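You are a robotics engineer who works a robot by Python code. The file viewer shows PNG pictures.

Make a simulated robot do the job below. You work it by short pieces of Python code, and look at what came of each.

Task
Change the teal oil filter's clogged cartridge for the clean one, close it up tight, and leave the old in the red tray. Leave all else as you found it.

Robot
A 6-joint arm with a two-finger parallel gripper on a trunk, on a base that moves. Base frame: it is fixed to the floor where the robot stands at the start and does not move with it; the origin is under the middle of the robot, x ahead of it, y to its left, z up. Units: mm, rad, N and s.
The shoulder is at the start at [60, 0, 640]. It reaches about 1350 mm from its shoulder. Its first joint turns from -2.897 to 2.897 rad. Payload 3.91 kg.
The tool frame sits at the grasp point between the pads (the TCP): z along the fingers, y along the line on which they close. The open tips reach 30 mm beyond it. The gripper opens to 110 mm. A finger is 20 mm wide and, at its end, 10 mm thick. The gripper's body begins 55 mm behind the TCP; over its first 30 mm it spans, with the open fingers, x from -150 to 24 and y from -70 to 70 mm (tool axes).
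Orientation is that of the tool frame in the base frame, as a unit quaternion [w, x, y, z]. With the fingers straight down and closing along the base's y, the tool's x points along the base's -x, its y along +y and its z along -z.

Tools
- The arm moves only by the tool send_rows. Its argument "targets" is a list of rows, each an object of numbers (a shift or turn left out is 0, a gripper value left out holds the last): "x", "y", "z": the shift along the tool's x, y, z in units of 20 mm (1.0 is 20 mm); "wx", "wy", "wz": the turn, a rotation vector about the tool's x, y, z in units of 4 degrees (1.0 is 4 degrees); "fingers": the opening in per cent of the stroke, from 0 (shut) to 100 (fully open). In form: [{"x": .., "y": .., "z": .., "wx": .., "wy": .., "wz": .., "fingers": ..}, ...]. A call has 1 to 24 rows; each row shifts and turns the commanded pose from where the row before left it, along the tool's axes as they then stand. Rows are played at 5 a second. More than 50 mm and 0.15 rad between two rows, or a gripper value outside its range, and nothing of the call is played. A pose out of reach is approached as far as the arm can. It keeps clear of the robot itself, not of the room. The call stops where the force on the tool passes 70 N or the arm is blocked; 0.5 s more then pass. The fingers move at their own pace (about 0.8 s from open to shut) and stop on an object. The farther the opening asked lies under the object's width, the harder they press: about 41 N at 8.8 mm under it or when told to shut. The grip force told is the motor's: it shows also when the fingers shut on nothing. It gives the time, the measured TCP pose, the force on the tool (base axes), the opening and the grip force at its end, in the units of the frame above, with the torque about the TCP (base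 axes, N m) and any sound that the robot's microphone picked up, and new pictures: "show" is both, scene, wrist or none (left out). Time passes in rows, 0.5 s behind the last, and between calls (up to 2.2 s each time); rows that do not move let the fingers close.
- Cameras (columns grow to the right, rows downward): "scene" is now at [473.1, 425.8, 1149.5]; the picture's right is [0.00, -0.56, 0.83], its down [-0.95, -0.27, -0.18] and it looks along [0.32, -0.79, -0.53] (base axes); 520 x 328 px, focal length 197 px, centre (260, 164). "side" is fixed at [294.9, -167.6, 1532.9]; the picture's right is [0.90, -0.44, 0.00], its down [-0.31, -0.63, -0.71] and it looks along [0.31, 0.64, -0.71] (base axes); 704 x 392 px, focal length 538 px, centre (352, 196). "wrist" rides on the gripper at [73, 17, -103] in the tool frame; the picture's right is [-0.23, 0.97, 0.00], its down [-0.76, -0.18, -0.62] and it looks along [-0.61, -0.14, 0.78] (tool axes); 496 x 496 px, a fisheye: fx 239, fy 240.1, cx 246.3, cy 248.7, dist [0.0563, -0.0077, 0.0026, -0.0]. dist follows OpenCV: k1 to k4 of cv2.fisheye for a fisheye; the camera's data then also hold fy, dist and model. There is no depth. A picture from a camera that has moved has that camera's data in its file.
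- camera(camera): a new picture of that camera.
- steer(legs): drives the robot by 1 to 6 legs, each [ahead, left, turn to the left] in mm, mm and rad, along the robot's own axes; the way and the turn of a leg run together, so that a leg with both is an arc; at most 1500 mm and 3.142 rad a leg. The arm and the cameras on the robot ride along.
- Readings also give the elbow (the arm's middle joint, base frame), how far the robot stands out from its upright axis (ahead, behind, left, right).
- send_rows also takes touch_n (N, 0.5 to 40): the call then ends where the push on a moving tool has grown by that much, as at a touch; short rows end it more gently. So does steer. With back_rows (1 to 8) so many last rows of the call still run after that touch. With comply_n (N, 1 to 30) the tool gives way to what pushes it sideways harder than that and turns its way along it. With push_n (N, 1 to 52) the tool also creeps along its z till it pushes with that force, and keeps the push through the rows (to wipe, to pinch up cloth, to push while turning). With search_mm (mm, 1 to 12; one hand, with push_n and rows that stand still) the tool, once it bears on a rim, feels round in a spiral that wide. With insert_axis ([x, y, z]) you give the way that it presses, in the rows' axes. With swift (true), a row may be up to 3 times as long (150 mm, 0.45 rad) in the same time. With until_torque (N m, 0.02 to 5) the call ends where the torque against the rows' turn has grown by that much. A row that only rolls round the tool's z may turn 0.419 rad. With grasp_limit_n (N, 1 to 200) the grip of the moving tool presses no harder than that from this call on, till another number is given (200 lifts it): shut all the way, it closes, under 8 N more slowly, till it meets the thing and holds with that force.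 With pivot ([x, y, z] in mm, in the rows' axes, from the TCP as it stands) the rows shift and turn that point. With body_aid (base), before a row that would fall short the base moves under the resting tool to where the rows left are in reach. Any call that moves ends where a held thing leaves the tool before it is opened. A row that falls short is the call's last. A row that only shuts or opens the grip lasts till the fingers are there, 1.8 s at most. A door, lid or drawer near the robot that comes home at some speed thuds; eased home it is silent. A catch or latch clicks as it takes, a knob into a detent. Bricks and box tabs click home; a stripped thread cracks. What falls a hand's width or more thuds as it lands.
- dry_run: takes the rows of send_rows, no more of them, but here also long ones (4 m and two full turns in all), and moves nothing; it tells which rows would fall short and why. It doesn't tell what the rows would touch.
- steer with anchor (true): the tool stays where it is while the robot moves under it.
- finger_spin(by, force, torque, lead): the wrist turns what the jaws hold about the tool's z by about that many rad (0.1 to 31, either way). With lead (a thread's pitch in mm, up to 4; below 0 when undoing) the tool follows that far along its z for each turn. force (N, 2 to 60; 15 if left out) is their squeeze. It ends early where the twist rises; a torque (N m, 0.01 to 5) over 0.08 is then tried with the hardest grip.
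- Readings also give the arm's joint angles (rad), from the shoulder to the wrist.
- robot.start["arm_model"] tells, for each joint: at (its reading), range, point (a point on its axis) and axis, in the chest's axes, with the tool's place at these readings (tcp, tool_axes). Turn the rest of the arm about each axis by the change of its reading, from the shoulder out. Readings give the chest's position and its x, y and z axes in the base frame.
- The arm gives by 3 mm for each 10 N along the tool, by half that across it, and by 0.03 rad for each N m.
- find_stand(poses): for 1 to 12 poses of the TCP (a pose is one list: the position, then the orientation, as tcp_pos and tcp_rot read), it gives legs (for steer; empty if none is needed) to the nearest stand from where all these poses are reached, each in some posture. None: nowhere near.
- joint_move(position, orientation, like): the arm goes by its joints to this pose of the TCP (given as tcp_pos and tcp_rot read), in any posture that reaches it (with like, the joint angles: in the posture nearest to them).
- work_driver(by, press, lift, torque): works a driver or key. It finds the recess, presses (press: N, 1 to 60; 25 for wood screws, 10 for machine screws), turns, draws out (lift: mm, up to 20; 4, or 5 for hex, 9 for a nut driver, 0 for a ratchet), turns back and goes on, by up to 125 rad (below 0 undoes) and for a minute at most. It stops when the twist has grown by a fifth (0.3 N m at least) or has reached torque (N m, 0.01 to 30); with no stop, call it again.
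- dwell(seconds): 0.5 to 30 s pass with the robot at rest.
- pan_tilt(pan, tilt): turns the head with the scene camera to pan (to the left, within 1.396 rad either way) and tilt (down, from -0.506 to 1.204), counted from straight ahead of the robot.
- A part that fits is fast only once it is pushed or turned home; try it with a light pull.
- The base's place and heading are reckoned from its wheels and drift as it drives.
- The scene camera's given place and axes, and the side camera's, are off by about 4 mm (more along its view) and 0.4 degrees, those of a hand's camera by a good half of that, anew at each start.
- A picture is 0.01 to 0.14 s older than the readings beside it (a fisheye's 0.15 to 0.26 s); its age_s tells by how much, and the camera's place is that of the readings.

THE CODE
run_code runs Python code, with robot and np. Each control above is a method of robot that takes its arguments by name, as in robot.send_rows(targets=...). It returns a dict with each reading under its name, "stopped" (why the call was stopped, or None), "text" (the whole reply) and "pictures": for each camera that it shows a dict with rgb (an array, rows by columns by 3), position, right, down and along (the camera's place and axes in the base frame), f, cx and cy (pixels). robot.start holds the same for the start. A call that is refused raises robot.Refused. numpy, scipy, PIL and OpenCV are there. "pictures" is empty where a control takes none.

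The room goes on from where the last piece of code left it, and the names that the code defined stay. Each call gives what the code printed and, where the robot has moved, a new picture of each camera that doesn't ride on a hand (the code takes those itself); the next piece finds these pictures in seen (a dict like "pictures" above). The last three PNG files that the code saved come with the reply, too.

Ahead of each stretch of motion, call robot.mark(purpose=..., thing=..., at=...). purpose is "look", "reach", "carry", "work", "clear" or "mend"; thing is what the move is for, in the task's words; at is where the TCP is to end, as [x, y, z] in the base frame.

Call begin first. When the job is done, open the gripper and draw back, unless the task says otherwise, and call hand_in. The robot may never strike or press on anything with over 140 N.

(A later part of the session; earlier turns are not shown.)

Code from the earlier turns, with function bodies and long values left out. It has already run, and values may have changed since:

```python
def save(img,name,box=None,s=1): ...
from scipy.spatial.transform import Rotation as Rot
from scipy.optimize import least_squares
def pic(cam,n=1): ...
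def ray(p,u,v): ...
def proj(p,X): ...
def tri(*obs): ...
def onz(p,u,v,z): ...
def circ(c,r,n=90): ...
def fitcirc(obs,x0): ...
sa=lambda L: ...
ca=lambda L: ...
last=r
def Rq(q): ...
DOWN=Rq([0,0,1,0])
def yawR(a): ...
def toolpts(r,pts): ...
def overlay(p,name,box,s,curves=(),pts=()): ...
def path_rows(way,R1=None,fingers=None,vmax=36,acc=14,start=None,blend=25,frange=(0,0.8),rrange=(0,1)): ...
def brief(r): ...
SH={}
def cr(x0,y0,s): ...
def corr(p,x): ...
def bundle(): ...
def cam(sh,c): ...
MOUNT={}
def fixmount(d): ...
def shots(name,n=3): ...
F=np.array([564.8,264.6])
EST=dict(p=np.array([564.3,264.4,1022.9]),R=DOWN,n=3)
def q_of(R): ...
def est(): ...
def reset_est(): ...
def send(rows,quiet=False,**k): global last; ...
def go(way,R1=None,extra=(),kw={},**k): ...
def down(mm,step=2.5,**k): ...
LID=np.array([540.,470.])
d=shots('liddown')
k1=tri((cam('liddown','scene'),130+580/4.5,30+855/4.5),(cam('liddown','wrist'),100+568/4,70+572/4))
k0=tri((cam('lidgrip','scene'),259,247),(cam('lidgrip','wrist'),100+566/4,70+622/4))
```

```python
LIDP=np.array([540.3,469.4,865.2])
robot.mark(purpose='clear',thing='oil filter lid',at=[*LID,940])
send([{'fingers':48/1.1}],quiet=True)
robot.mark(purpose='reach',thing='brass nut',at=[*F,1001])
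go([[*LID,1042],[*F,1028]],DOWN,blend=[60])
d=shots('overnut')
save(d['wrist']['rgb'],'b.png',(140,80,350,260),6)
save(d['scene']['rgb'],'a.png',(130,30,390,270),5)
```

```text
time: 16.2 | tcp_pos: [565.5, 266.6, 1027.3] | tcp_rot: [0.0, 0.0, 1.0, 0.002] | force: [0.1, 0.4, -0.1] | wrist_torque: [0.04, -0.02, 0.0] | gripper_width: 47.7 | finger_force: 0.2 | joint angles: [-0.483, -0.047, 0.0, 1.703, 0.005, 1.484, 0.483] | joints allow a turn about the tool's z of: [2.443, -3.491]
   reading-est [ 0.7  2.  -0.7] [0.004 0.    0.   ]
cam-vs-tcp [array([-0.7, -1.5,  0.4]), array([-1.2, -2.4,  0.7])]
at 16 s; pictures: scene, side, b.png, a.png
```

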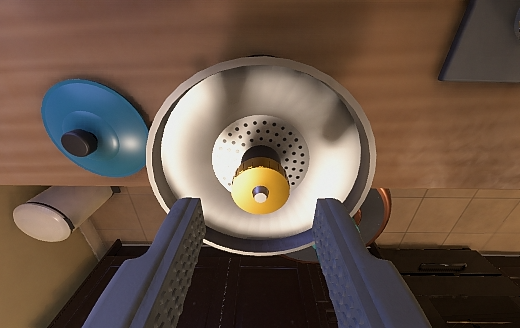

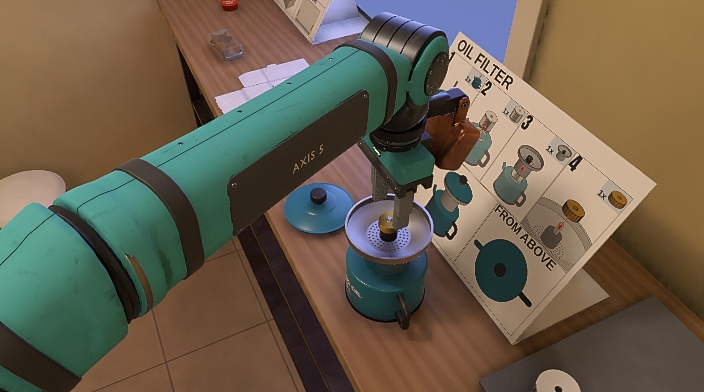

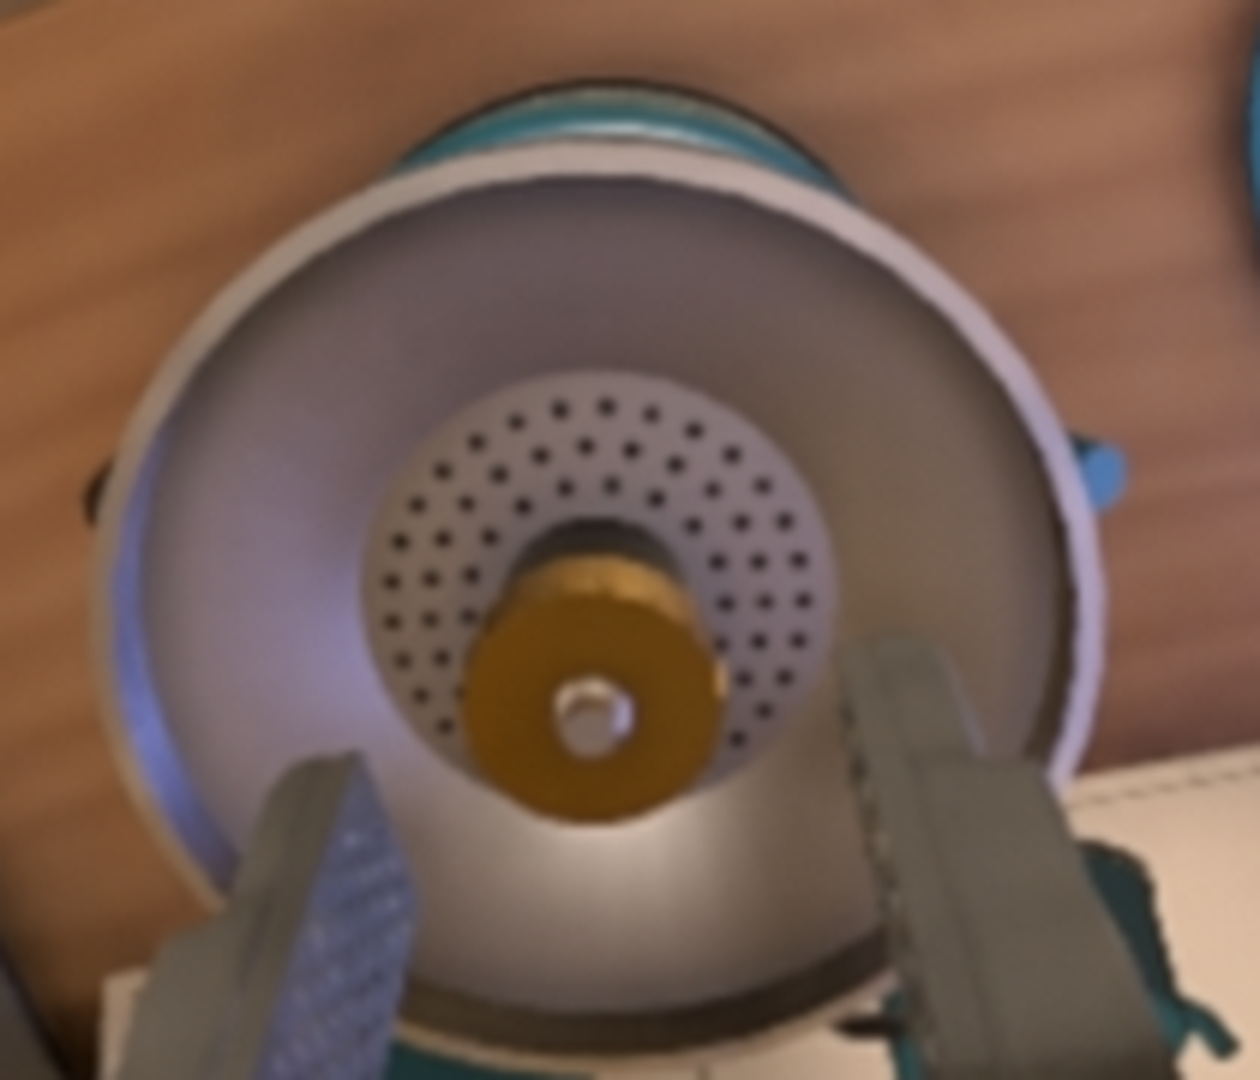

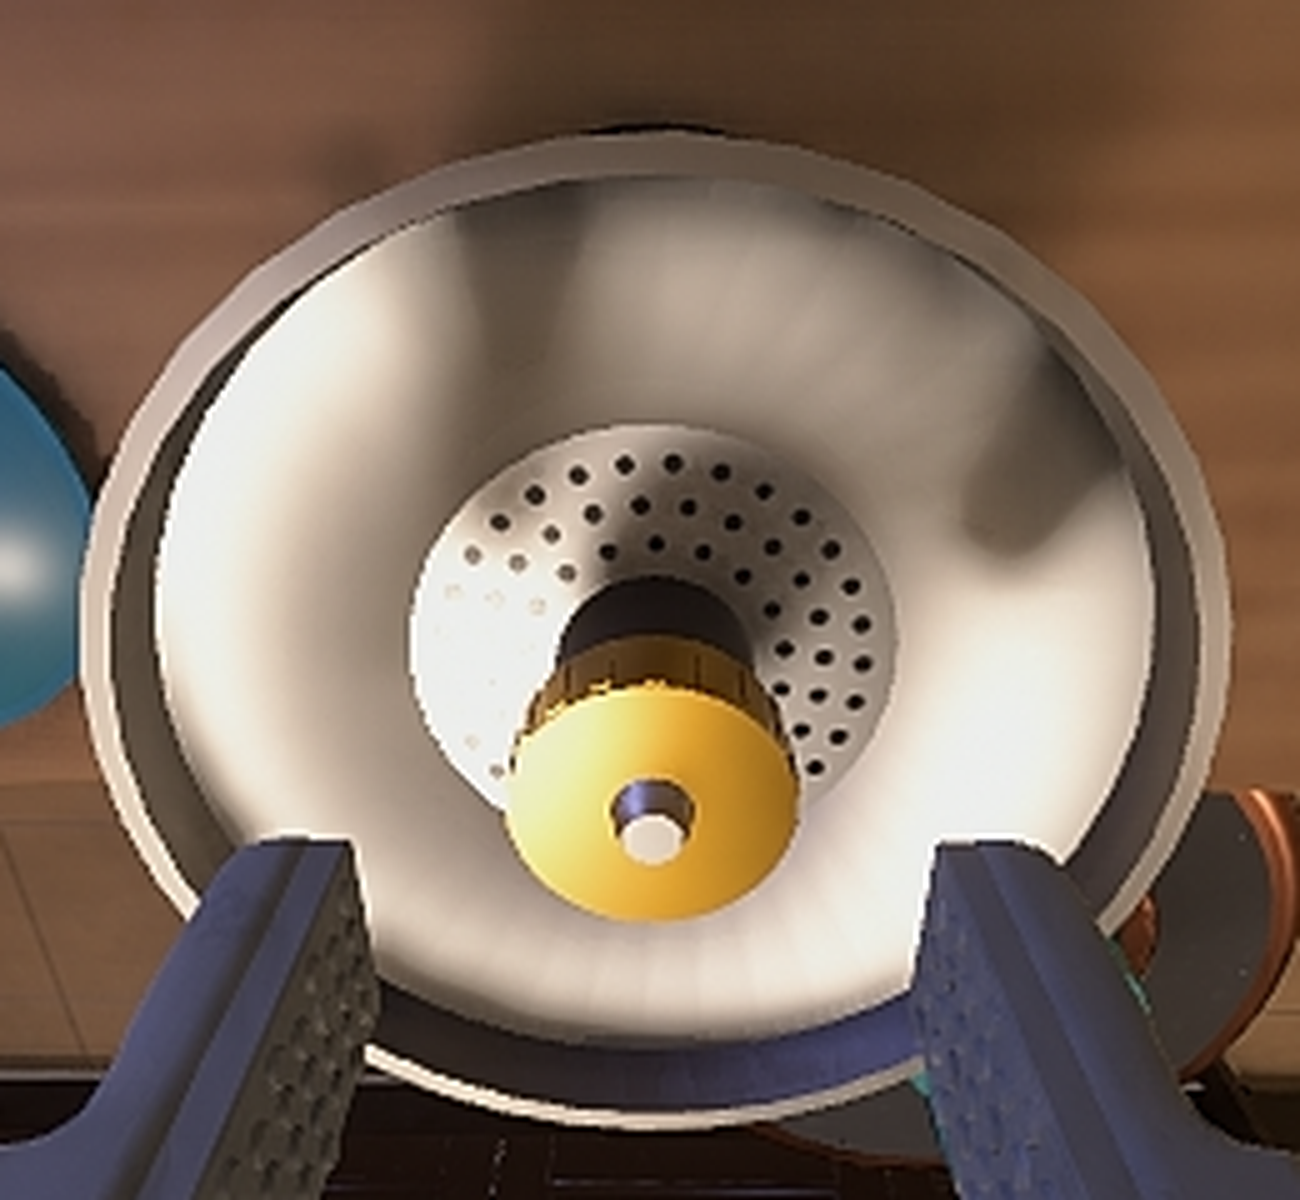

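```python
def setpose(sh,p,R):
    d=SH[sh];d['pos']=np.array(p,float);d['R']=R;fixmount(d)
print(EST)
setpose('overnut',EST['p'],EST['R'])
c_,w_=cam('overnut','scene'),cam('overnut','wrist');a=cr(130,30,5);b=cr(140,80,6)
print('rod tip',tri((c_,*a(652,839)),(w_,*b(590,728))))
print('nut top',fitcirc([(c_,[a(505,800),a(801,800),a(652,922),a(652,688)]),(w_,[b(464,705),b(725,705),b(595,826),b(597,592)])],[565,265,981,15]))
print('rim',fitcirc([(c_,[a(79,640),a(1233,640),a(655,130),a(655,1130)]),(w_,[b(90,610),b(1106,610),b(598,139),b(600,1072)])],[565,265,972,62]))
print('floor',fitcirc([(c_,[a(409,635),a(898,635),a(652,422),a(505,810)]),(w_,[b(361,590),b(837,590),b(598,369)])],[565,265,945,32]))
s_=cam('liddown','side');print('side nut',tri((s_,270+955/8,150+560/8),(c_,*a(652,812))))
for nm,uv,r in (('nut bottom',a(652,636),15),('hub bottom',a(652,575),12)):
    o,dd=ray(c_,*uv);t=(565+r-o[0])/dd[0];print(nm,(o+t*dd).round(1))
```

```text
{'p': array([ 565.01,  265.2 , 1027.79]), 'R': Rotation.from_matrix(array([[-1.000000e+00,  0.000000e+00,  0.000000e+00],
                            [ 0.000000e+00,  9.999995e-01,  9.999985e-04],
                            [ 0.000000e+00,  9.999985e-04, -9.999995e-01]])), 'n': 3}
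rod tip (array([564.7, 263.3, 985.6]), [1.2, 1.2])
nut top (array([565.1, 263.4, 981.6,  15. ]), array([ 1.2, -0.7, -0.2,  0. ,  0.8, -1. , -0. , -0.2]))
rim (array([564.8, 263.3, 972.7,  61.9]), array([ 1. , -0.7,  0.5,  0.1,  0.7, -1. , -0.2, -0.3]))
floor (array([565. , 263.3, 949.7,  32.1]), array([ 1. , -1. ,  0.4,  0.1,  0.8, -1.3, -0.1]))
side nut (array([564.8, 264.8, 981.3]), [0.4, 0.4])
nut bottom [580.  264.5 970.3]
hub bottom [577.  264.6 946.9]
at 16 s; pictures: none, as the robot has not moved
```

```python
from scipy.ndimage import map_coordinates,gaussian_filter1d
def edges(p,c,r,angs,w=3.0):
    im=p['rgb'].astype(float);out=[]
    for a_ in np.radians(angs):
        f=lambda a2,r2:proj(p,[c[0]+r2*np.cos(a2),c[1]+r2*np.sin(a2),c[2]])[0]
        q=f(a_,r);t=f(a_+0.01,r)-q;n=np.array([t[1],-t[0]])/np.linalg.norm(t)
        s=np.arange(-w-1.5,w+1.51,0.1);xy=q+s[:,None]*n
        if xy.min()<1 or xy[:,0].max()>im.shape[1]-1 or xy[:,1].max()>im.shape[0]-1: continue
        pr=np.stack([map_coordinates(im[...,k],[xy[:,1]-.5,xy[:,0]-.5],order=1) for k in range(3)],1)
        g=np.linalg.norm(gaussian_filter1d(pr,6,axis=0,order=1),axis=1);g[np.abs(s)>w]=0;i=g.argmax()
        if g[i]>0.4 and abs(s[i])<w-0.15: out.append(tuple(xy[i]))
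    return out
def fitc(obs,x0,fix={}):
    free=[i for i in range(4) if i not in fix]
    def full(y):
        x=np.array(x0,float);x[free]=y
        for i,v in fix.items():x[i]=v
        return x
    R=[ray(p,u,v) for p,pts in obs for u,v in pts];O=np.array([r[0] for r in R]);D=np.array([r[1] for r in R])
    def f(y):
        x=full(y);X=O+D*((x[2]-O[:,2])/D[:,2])[:,None];return np.linalg.norm(X[:,:2]-x[:2],axis=1)-x[3]
    r=least_squares(f,np.array(x0,float)[free],loss='cauchy',f_scale=0.3);return full(r.x).round(2),round(float(np.median(np.abs(r.fun))),2),len(O)
ALL=np.arange(0,360,4)
for sh,x0 in (('overlid',[564.5,264.7,975.2,64.2]),('lidgrip',[564.1,264.2,974.3,64.2]),('liddown',[540.6,468.7,833,64.2]),('overnut',[564.8,263.3,972.7,61.9]),('overnut',[565.1,263.4,981.6,15]),('overnut',[565,263.3,949.7,32.1])):
    obs=[(cam(sh,c),edges(cam(sh,c),x0[:3],x0[3],ALL,4)) for c in ('scene','wrist')]
    x=fitc(obs,x0);print(sh,x,[fitc([o],x[0],{2:x[0][2]})[:2] for o in obs])
overlay(w_,'b.png',(140,80,350,260),6,[circ([565.1,263.4,981.6],15),circ([564.8,263.3,972.7],61.9)])
overlay(c_,'a.png',(130,30,390,270),5,[circ([565.1,263.4,981.6],15),circ([564.8,263.3,972.7],61.9)])
```

```text
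overlid (array([564.53, 264.62, 975.34,  64.18]), 0.18, 165) [(array([564.53, 264.65, 975.34,  64.07]), 0.1), (array([564.73, 264.57, 975.34,  64.4 ]), 0.15)]
lidgrip (array([563.69, 264.52, 975.04,  63.94]), 0.15, 150) [(array([563.66, 264.4 , 975.04,  63.96]), 0.11), (array([563.67, 264.66, 975.04,  63.92]), 0.12)]
liddown (array([540.49, 469.13, 832.95,  64.  ]), 0.12, 158) [(array([540.48, 469.02, 832.95,  63.99]), 0.09), (array([540.5 , 469.23, 832.95,  64.  ]), 0.08)]
overnut (array([566.09, 264.28, 974.28,  60.85]), 0.27, 147) [(array([566.09, 264.28, 974.28,  60.88]), 0.1), (array([562.9 , 263.66, 974.28,  59.57]), 0.42)]
overnut (array([565.37, 264.34, 981.68,  15.07]), 0.48, 170) [(array([565.39, 264.44, 981.68,  15.08]), 0.1), (array([564.8 , 262.1 , 981.68,  14.95]), 0.17)]
overnut (array([565.37, 263.39, 950.95,  32.31]), 0.64, 158) [(array([565.78, 264.31, 950.95,  31.65]), 0.09), (array([564.57, 262.3 , 950.95,  31.67]), 0.08)]
at 16 s; pictures: b.png, a.png
```

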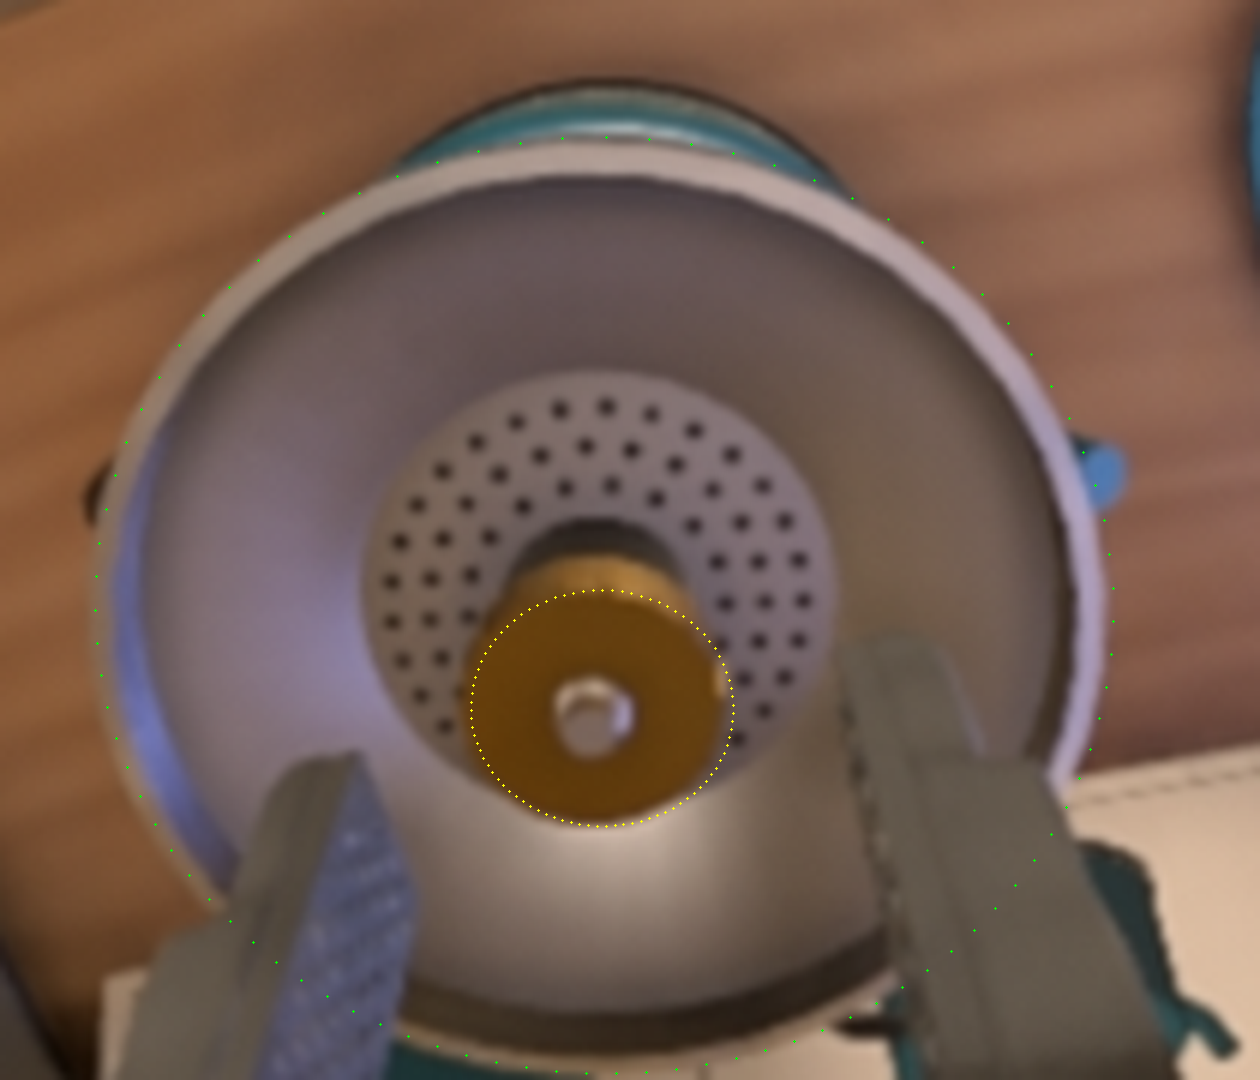

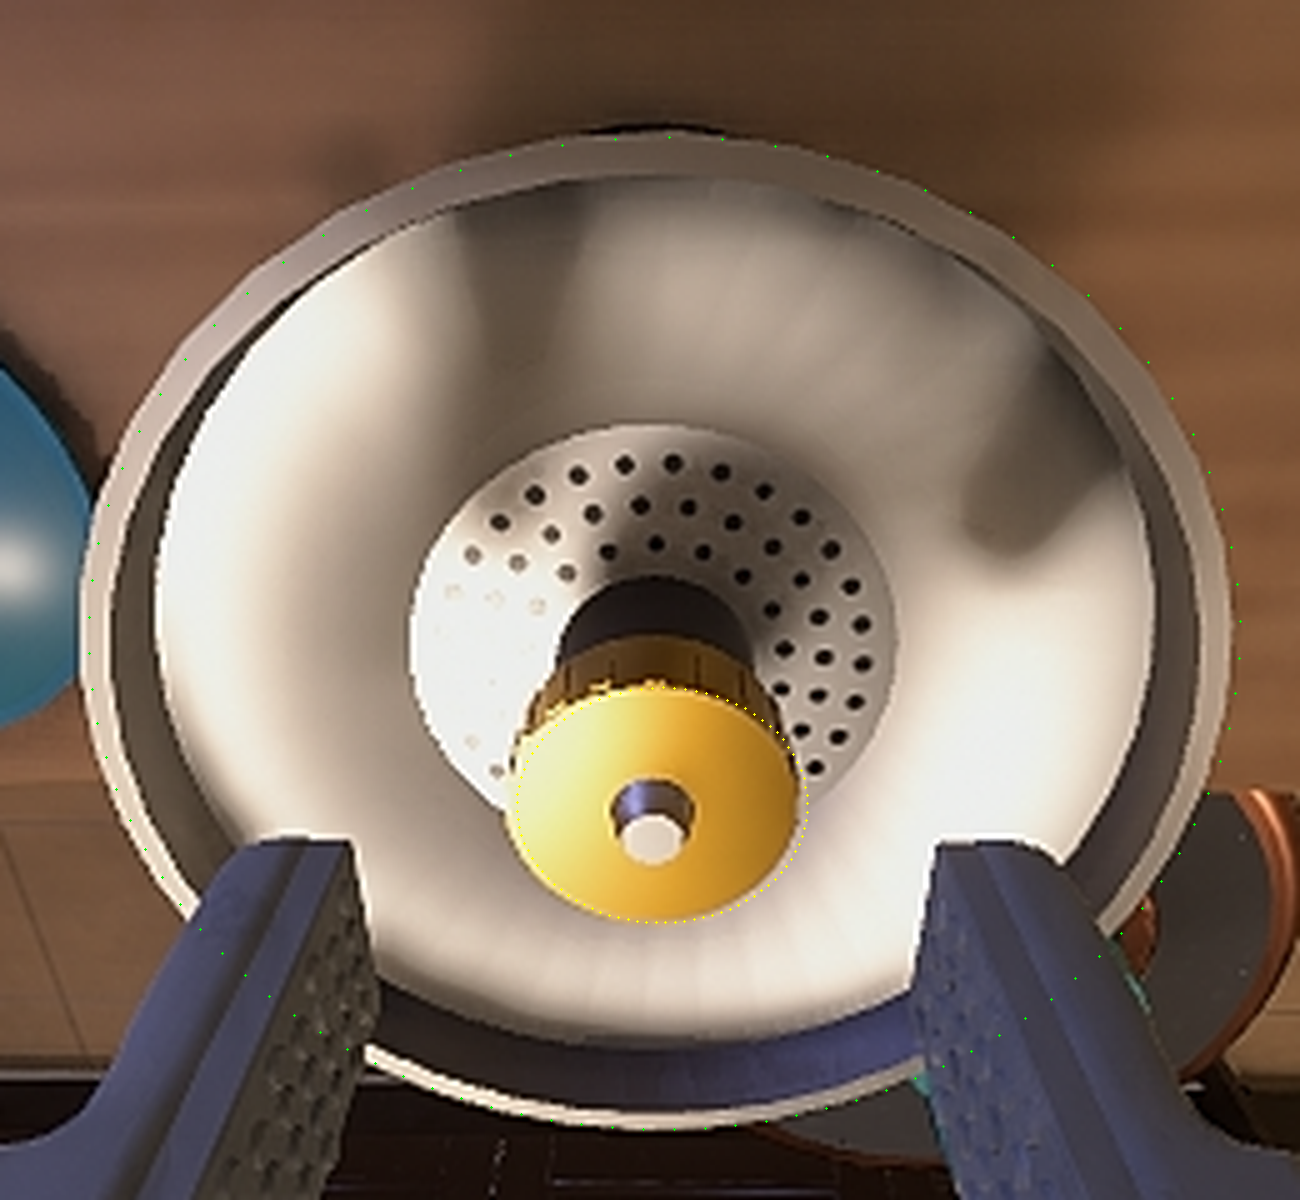

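```python
def look(name,n=3):
    d=shots(name,n);setpose(name,EST['p'],EST['R']);return cam(name,'scene'),cam(name,'wrist'),cam(name,'side')
def meas(x0,angs=(ALL,ALL),w=3,fix={},cs=None,verbose=True):
    cs=cs or (c_,w_);x=np.array(x0,float)
    for ww in (w,1.5):
        obs=[(p,edges(p,x[:3],x[3],an,ww)) for p,an in zip(cs,angs)]
        x,e,n=fitc(obs,x,fix)
    if verbose: print(x,e,n,[fitc([o],x,{2:x[2],3:x[3]})[0][:2] for o in obs],'rel',(x[:3]-EST['p']).round(2))
    return x
c_,w_,s_=look('overnut');print(c_['age_s'],w_['age_s'])
nut=meas([565.1,264,981.6,15]);fl=meas([565,264,949.7,32.1])
```

```text
cam-vs-tcp [array([-0.7, -1.5,  0.4]), array([-1.2, -2.4,  0.7])]
0.049 0.225
[565.32 264.43 981.63  15.08] 0.13 123 [array([565.32, 264.45]), array([565.17, 263.4 ])] rel [  0.31  -0.77 -46.16]
[566.49 264.3  952.29  31.28] 0.11 109 [array([566.49, 264.3 ]), array([566.48, 264.34])] rel [  1.48  -0.9  -75.5 ]
at 16 s; pictures: none, as the robot has not moved
```

```python
F=np.array([565.1,264.5])
go([[*F,1000.5]],DOWN,vmax=14,acc=10,fingers=42,frange=(0,1),extra=[{'fingers':0},{}])
robot.mark(purpose='work',thing='brass nut',at=[*F,1016])
send([{'wz':-1.0}]*5,until_torque=1.2)
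c_,w_,s_=look('nutloose')
save(w_['rgb'],'b.png',(120,60,380,280),5)
save(c_['rgb'],'a.png',(130,100,390,310),5)
```

```text
time: 18.0 | tcp_pos: [563.4, 264.4, 1000.4] | tcp_rot: [-0.001, -0.001, 1.0, 0.001] | force: [0.5, -0.8, 0.4] | mean force: [0.18, 0.91, 0.46] | wrist_torque: [0.04, -0.01, -0.01] | gripper_width: 28.6 | finger_force: 41.8 | joint angles: [-0.483, -0.047, 0.0, 1.751, 0.005, 1.436, 0.482] | joints allow a turn about the tool's z of: [2.443, -3.491]
   reading-est [-1.7 -0.1 -0.1] [0.002 0.002 0.002]
time: 19.6 | tcp_pos: [563.5, 264.4, 1000.4] | tcp_rot: [-0.001, -0.172, 0.985, 0.002] | force: [-2.5, 2.5, 1.0] | wrist_torque: [0.02, -0.05, -0.05] | gripper_width: 28.5 | finger_force: 41.5 | joint angles: [-0.483, -0.047, 0.0, 1.751, 0.003, 1.436, 0.138] | joints allow a turn about the tool's z of: [2.793, -3.142]
   reading-est [-1.1 -0.1 -0.1] [ 0.0031  0.0022 -0.0038]
cam-vs-tcp [array([1.6, 0.3, 0.7]), array([ 1.1,  1. , -0.3])]
at 20 s; pictures: scene, side, b.png, a.png
```

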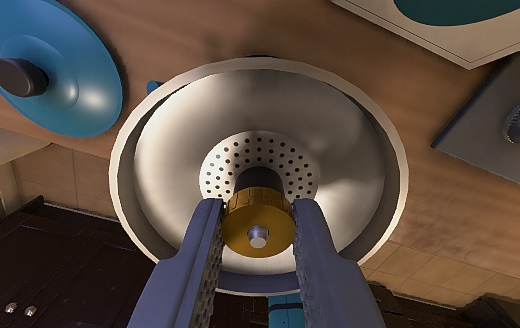

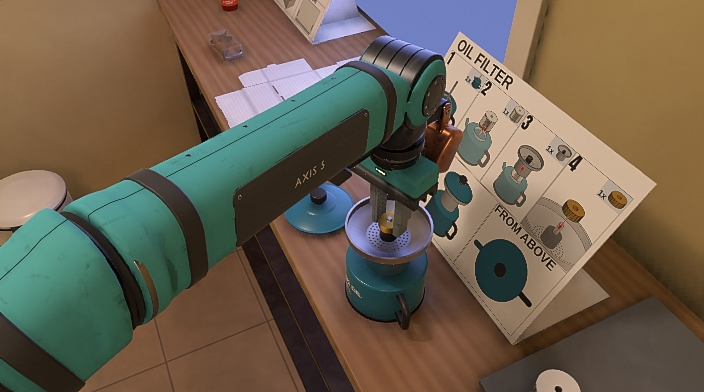

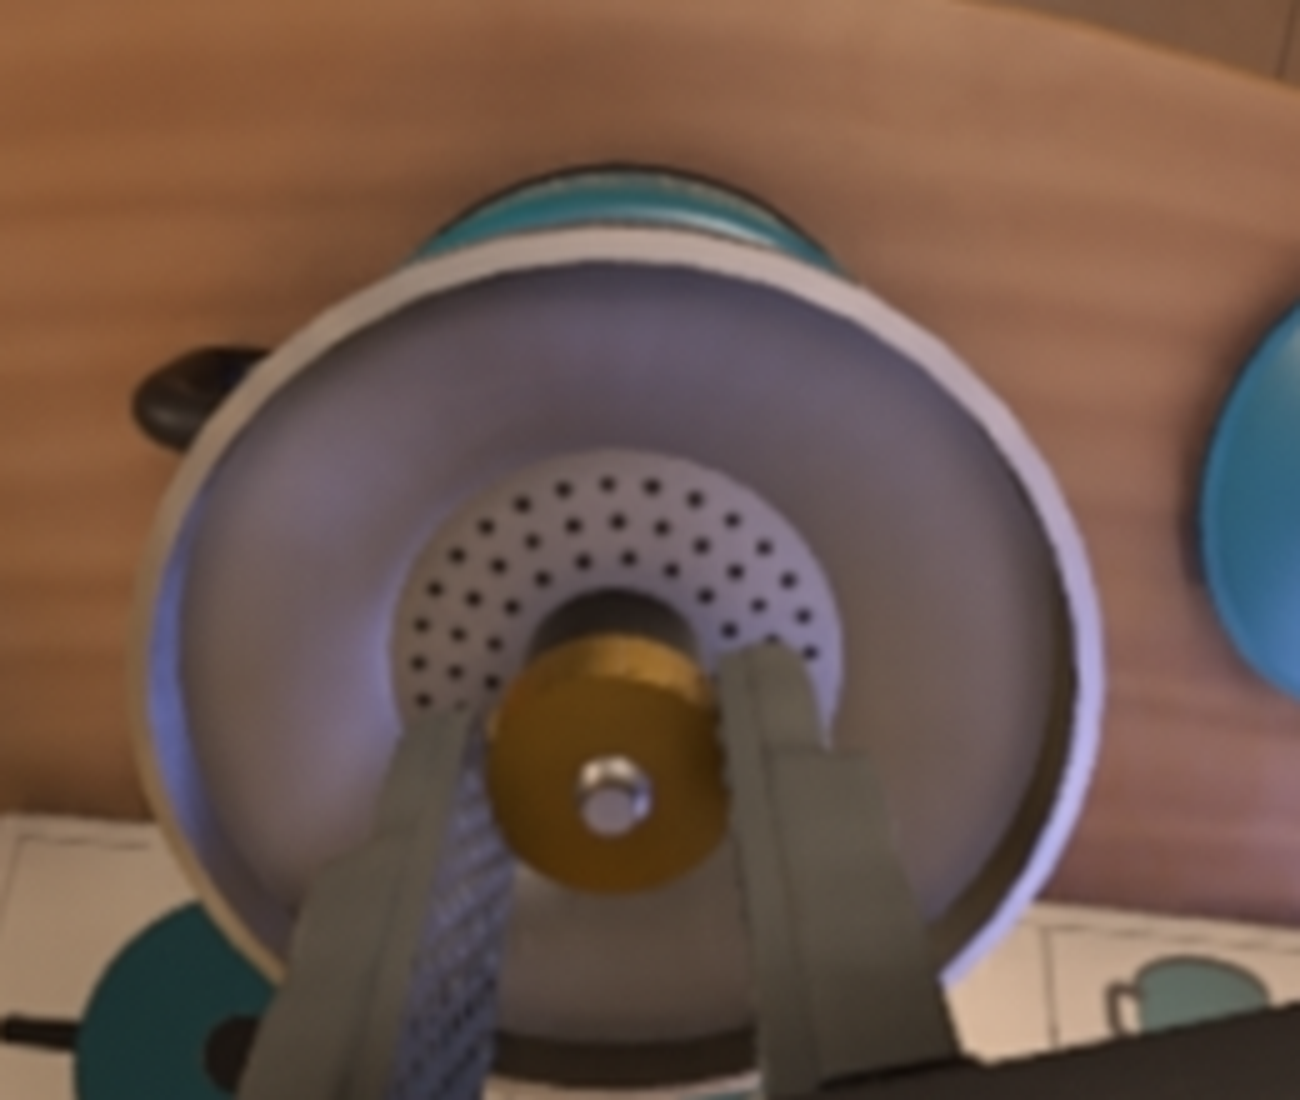

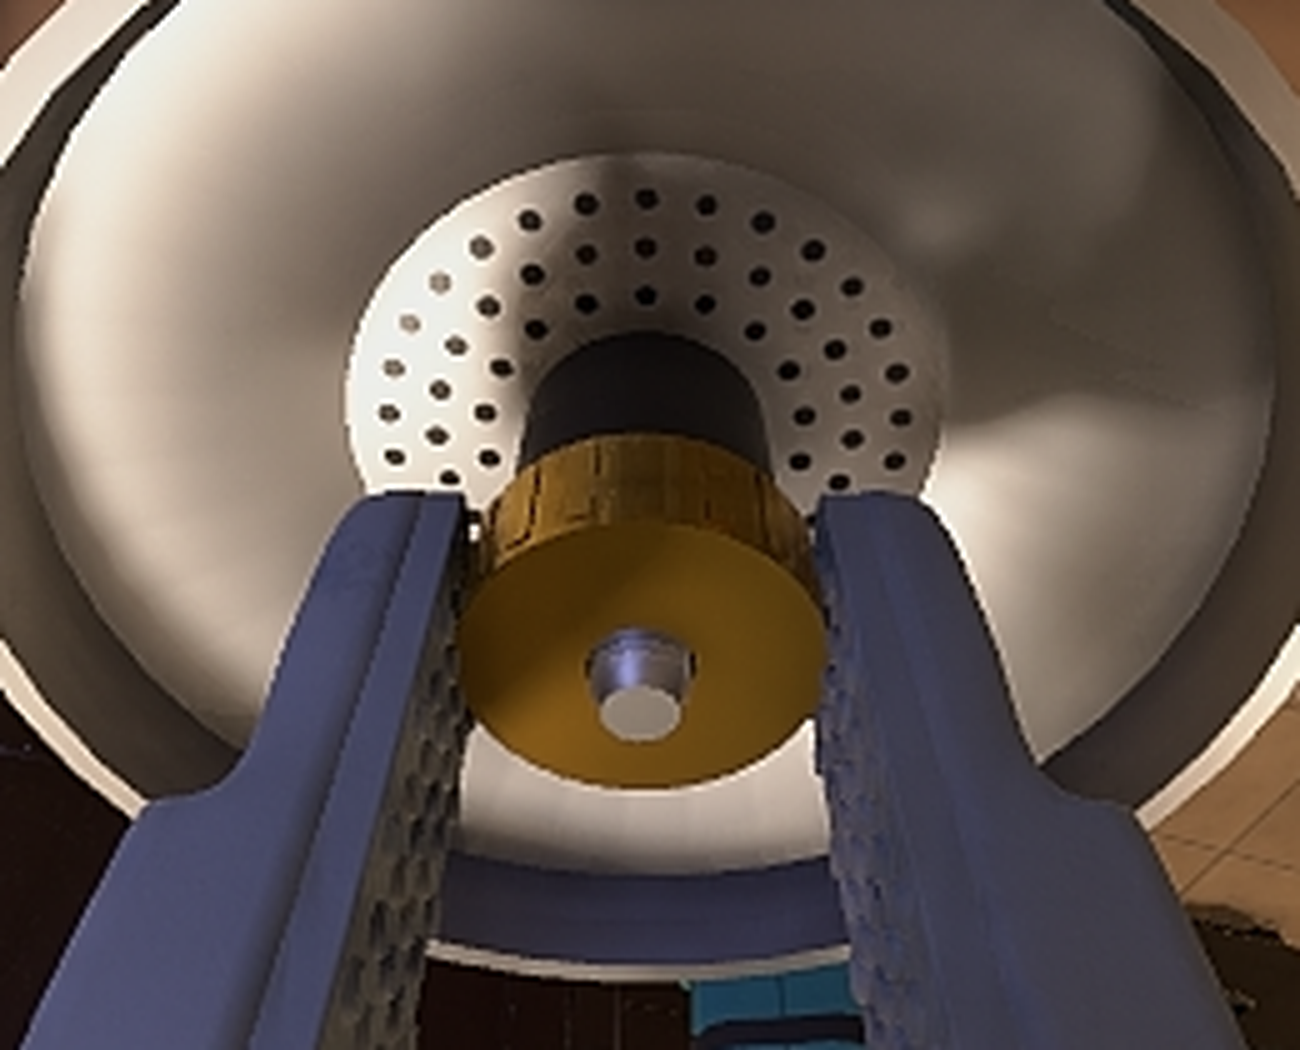

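```python
def yaw(): return (EST['R']*DOWN.inv()).as_rotvec()[2]
def arc(a0,a1,st=3): return np.arange(a0,a1,st)+np.degrees(yaw())
FB=lambda: np.r_[arc(-55,56),arc(125,236)]
n0=meas([565.1,264.4,981.6,15],(FB(),FB()))
def spin(**k):
    global last
    last=robot.finger_spin(**k);brief(last)
    p=EST['p'].copy();reset_est();EST['p'][:2]=0.6*p[:2]+0.4*EST['p'][:2]
    return last
spin(by=-6.28,force=25,torque=0.5,lead=-1.25)
c_,w_,s_=look('nut1')
save(c_['rgb'],'a.png',(130,100,390,310),5)
n1=meas([565.1,264.4,983,15],(FB(),FB()));fl=meas([565,264.4,949.7,32.1],(arc(-80,81),arc(100,261)))
```

```text
[564.09 264.41 980.87  15.03] 0.08 135 [array([564.08, 264.46]), array([564.11, 264.31])] rel [ -0.17  -0.04 -19.58]
time: 40.2 | tcp_pos: [564.6, 265.8, 1003.8] | tcp_rot: [-0.002, -0.172, 0.985, -0.002] | force: [0.2, 0.5, -0.4] | mean force: [-0.41, -1.05, -1.95] | wrist_torque: [0.01, 0.01, 0.01] | gripper_width: 44.6 | finger_force: 0.1 | joint angles: [-0.487, -0.044, 0.0, 1.742, -0.002, 1.447, 0.141] | fingers rolled: -6.283 | strokes: 4
cam-vs-tcp [array([ 0.7, -0.4,  0.7]), array([0.4, 0.1, 0. ])]
[564.84 264.68 982.59  14.99] 0.12 134 [array([564.83, 264.63]), array([564.84, 264.72])] rel [  0.44  -0.31 -21.21]
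[564.3  264.53 949.48  31.89] 0.08 97 [array([564.33, 264.44]), array([564.26, 264.62])] rel [ -0.1   -0.46 -54.32]
at 40 s; pictures: scene, side, a.png
```

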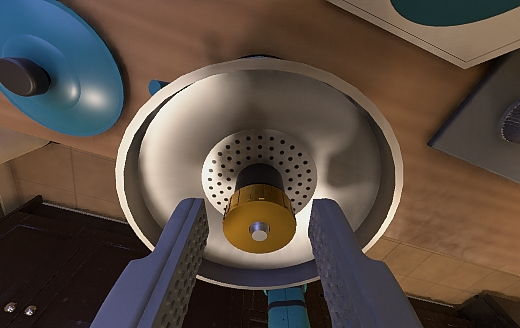

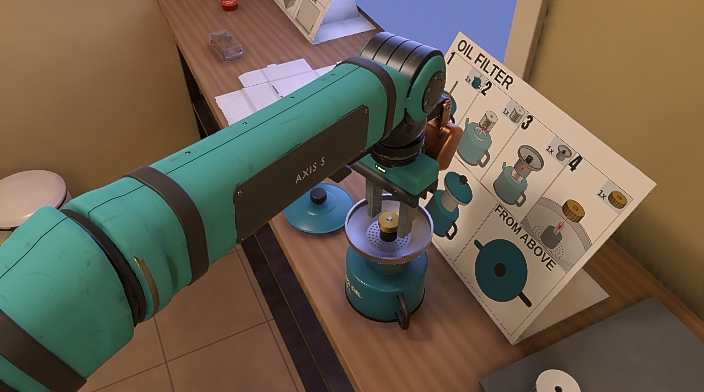

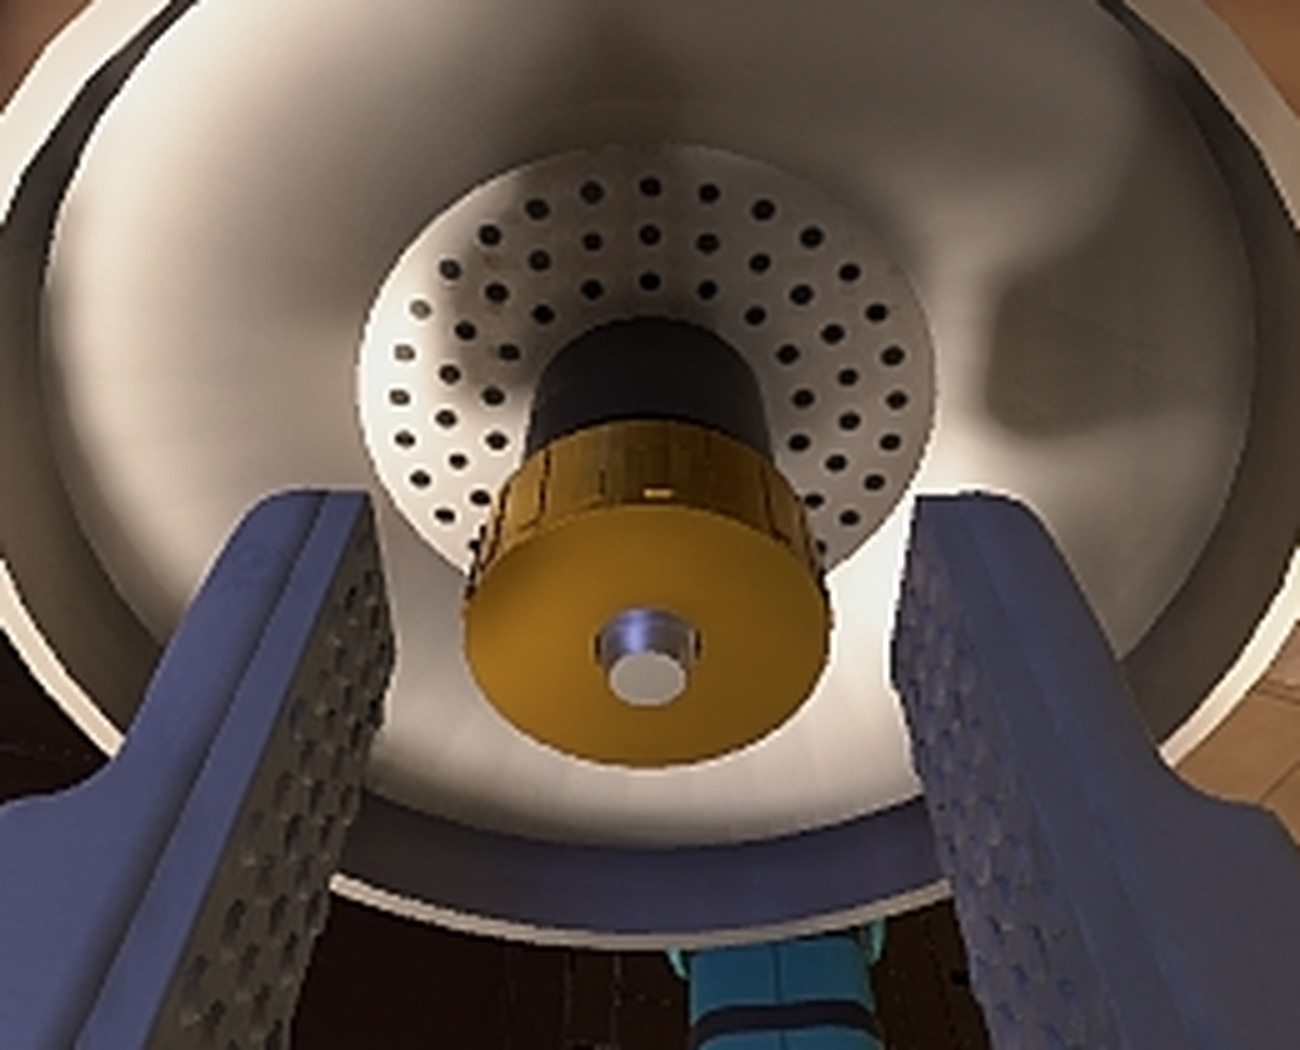

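```python
spin(by=-12.57,force=25,torque=0.5,lead=-1.2)
c_,w_,s_=look('nut2')
save(c_['rgb'],'a.png',(130,100,390,310),5)
n1=meas([564.8,264.5,985.2,15],(FB(),FB()),w=5);fl=meas([564.5,264.4,949.7,32.0],(arc(-80,81),arc(100,261)))
```

```text
time: 78.5 | tcp_pos: [564.6, 267.2, 1006.6] | tcp_rot: [-0.006, -0.171, 0.985, -0.009] | force: [0.0, -0.7, 0.2] | mean force: [-0.08, -0.66, -2.0] | wrist_torque: [0.0, -0.02, 0.01] | gripper_width: 44.3 | finger_force: 0.0 | joint angles: [-0.49, -0.042, 0.0, 1.733, -0.014, 1.463, 0.148] | fingers rolled: -12.566 | strokes: 6
cam-vs-tcp [array([ 0.5, -1.8,  1. ]), array([ 0.7, -1.9, -1. ])]
[563.95 264.72 984.03  15.05] 0.15 140 [array([563.92, 264.85]), array([564.01, 264.42])] rel [ -0.53  -1.15 -22.57]
[564.12 264.58 948.75  31.97] 0.11 102 [array([564.06, 264.72]), array([564.14, 264.43])] rel [ -0.36  -1.29 -57.85]
at 78 s; pictures: scene, side, a.png
```

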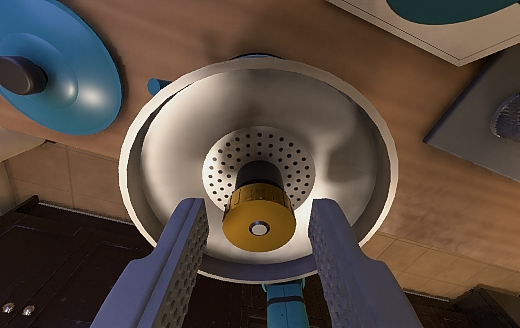

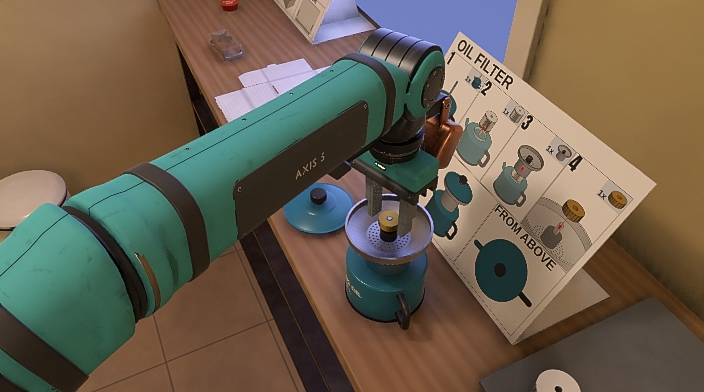

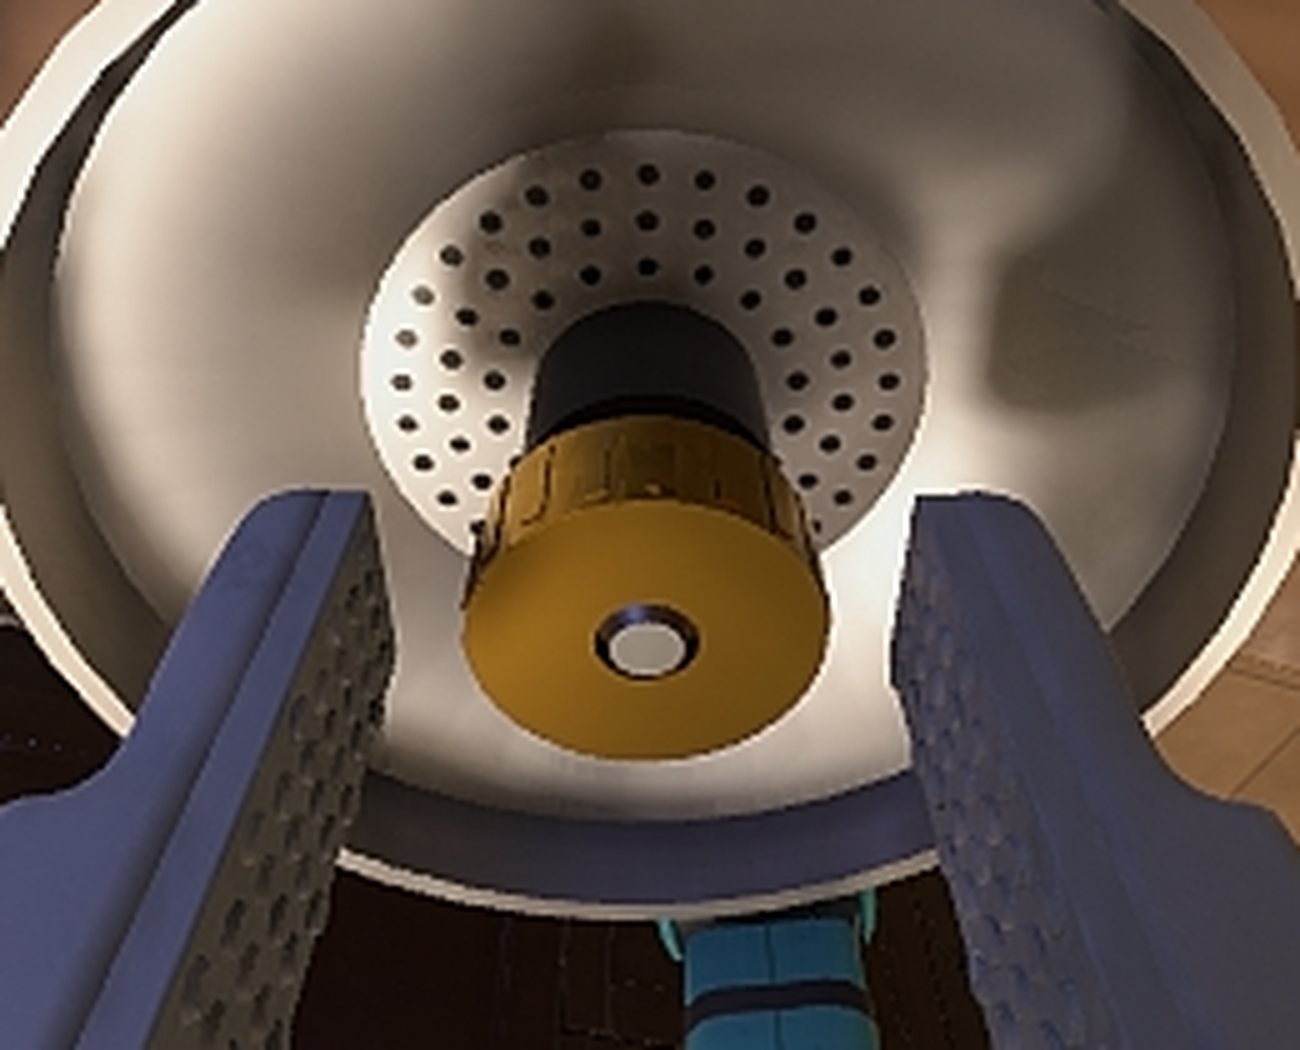

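```python
go([[n1[0],n1[1],n1[2]+18.5]],yawR(yaw()),acc=10)
spin(by=-18.85,force=25,torque=0.5,lead=-1.2)
c_,w_,s_=look('nut3')
save(c_['rgb'],'a.png',(130,100,390,310),5)
n1=meas([564.5,264.5,EST['p'][2]-22,15],(FB(),FB()),w=5);fl=meas([564.5,264.4,949.3,32.0],(arc(-80,81),arc(100,261)))
```

```text
time: 79.1 | tcp_pos: [562.4, 265.6, 1002.3] | tcp_rot: [0.001, -0.17, 0.985, 0.0] | force: [-1.0, 0.8, -0.3] | wrist_torque: [0.0, 0.04, 0.02] | gripper_width: 44.3 | finger_force: 0.2 | joint angles: [-0.483, -0.049, 0.0, 1.749, 0.0, 1.436, 0.14] | joints allow a turn about the tool's z of: [2.793, -3.142]
   reading-est [-1.6  0.9 -0.2] [ 0.0003 -0.002  -0.002 ]
time: 100.1 | tcp_pos: [564.3, 265.7, 1010.6] | tcp_rot: [0.001, 1.0, -0.004, -0.003] | force: [-0.3, -0.3, -0.3] | wrist_torque: [-0.02, 0.02, 0.0] | gripper_width: 28.4 | finger_force: 23.6 | joint angles: [-0.485, -0.045, 0.0, 1.733, 0.0, 1.457, -2.648] | fingers rolled: -9.076 | strokes: 4 | stopped: it has come off its thread and is still held
cam-vs-tcp [array([ 0.3,  0.2, -0.4]), array([ 0.7, -0.4, -0.9])]
[563.26 265.39 991.5   15.12] 0.12 113 [array([563.28, 264.96]), array([563.27, 265.43])] rel [ -0.55   0.12 -19.1 ]
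[564.23 263.61 948.8   32.47] 0.1 61 [array([564.2 , 263.54]), array([563.3 , 265.16])] rel [  0.42  -1.66 -61.8 ]
at 100 s; pictures: scene, side, a.png
```

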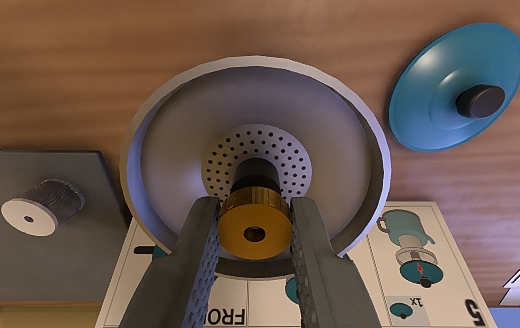

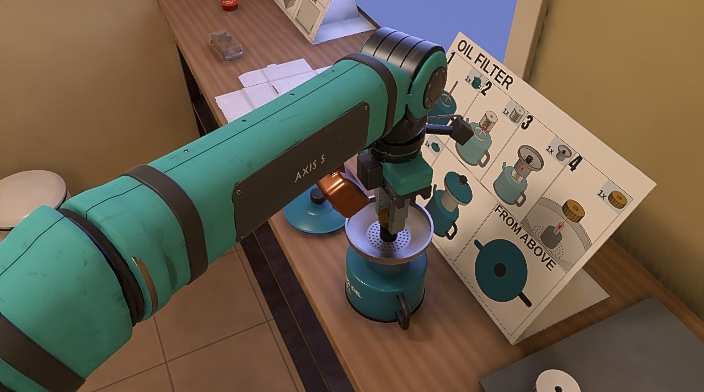

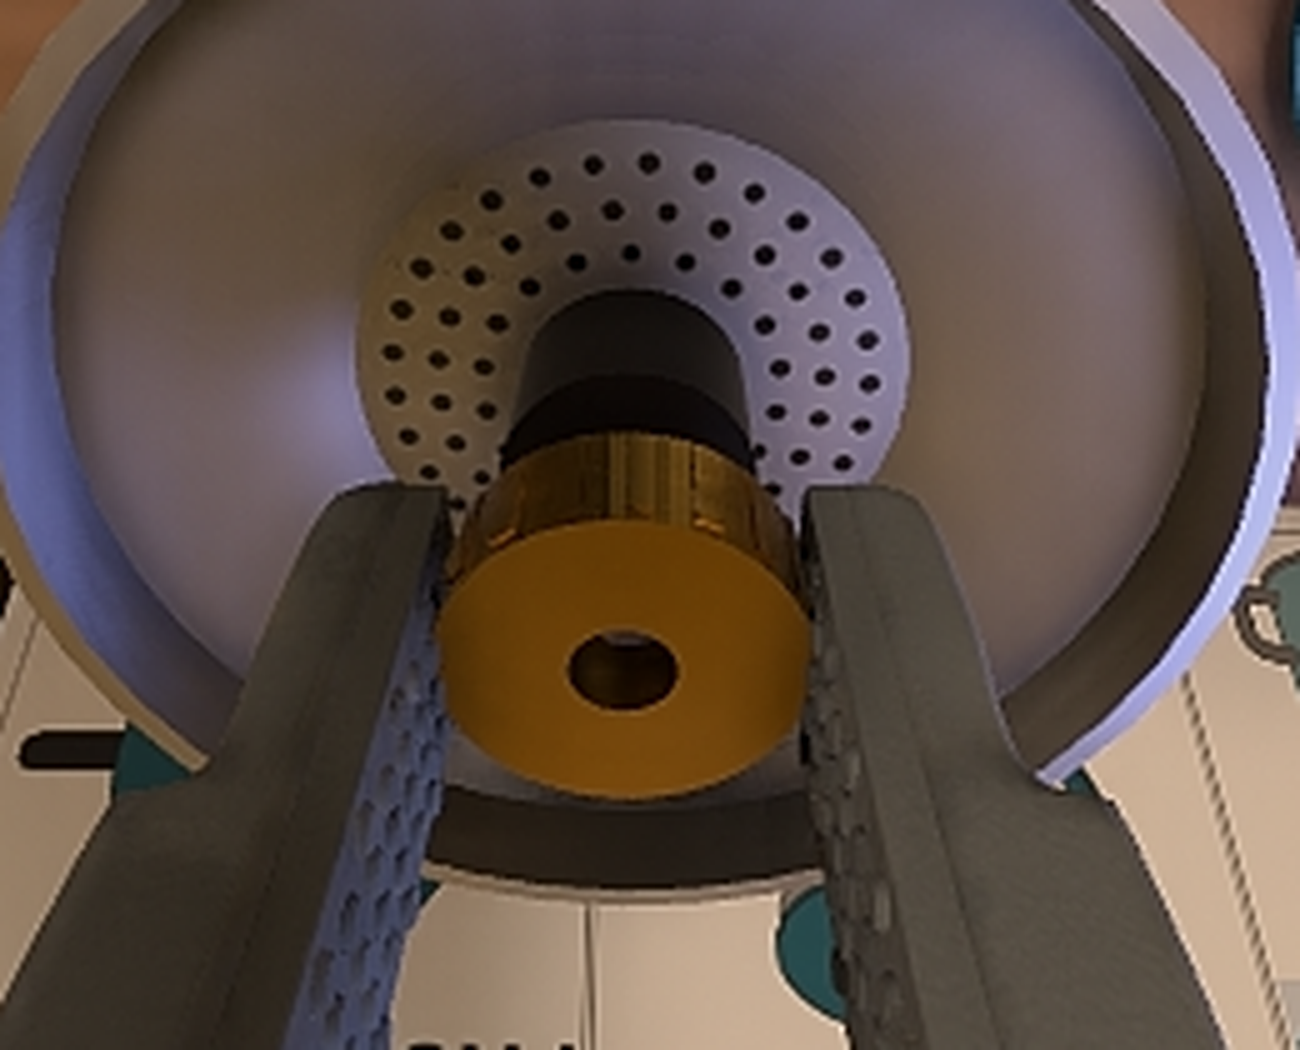

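```python
print(last['text'])
d=SH['nut3']
p=robot.camera(camera='scene');print(p['text']);p=p['pictures']['scene']
print(Rq(last['tcp_rot']).inv().apply(p['along']),MOUNT['scene']['along'])
save(s_['rgb'],'c.png',(280,60,500,280),5)
save(w_['rgb'],'b.png',None,2.2)
```

```text
time: 100.1
tcp_pos: [564.3, 265.7, 1010.6]
tcp_rot: [0.001, 1.0, -0.004, -0.003]
force: [-0.3, -0.3, -0.3]
wrist_torque: [-0.02, 0.02, 0.0]
gripper_width: 28.4
finger_force: 23.6
joint angles: [-0.485, -0.045, 0.0, 1.733, 0.0, 1.457, -2.648]
elbow: [77.7, 7.0, 1234.9]
robot x, y, heading: [1.2, 0.6, -0.001]
stands out: [666.0, 305.0, 326.0, 305.0]
chest position: [62.2, 0.3, 638.1]
chest axes: [[1.0, 0.0, -0.0026], [0.0, 1.0, -0.0009], [0.0026, 0.0009, 1.0]]
head pan, tilt: [-0.002, 0.499]
fingers rolled: -9.076
strokes: 4
stopped: it has come off its thread and is still held
taken
[ 4.79494742e-01 -1.72723109e-04  8.77544143e-01] [ 4.79755845e-01 -6.44154712e-04  8.77445288e-01]
at 100 s; pictures: c.png, b.png
```

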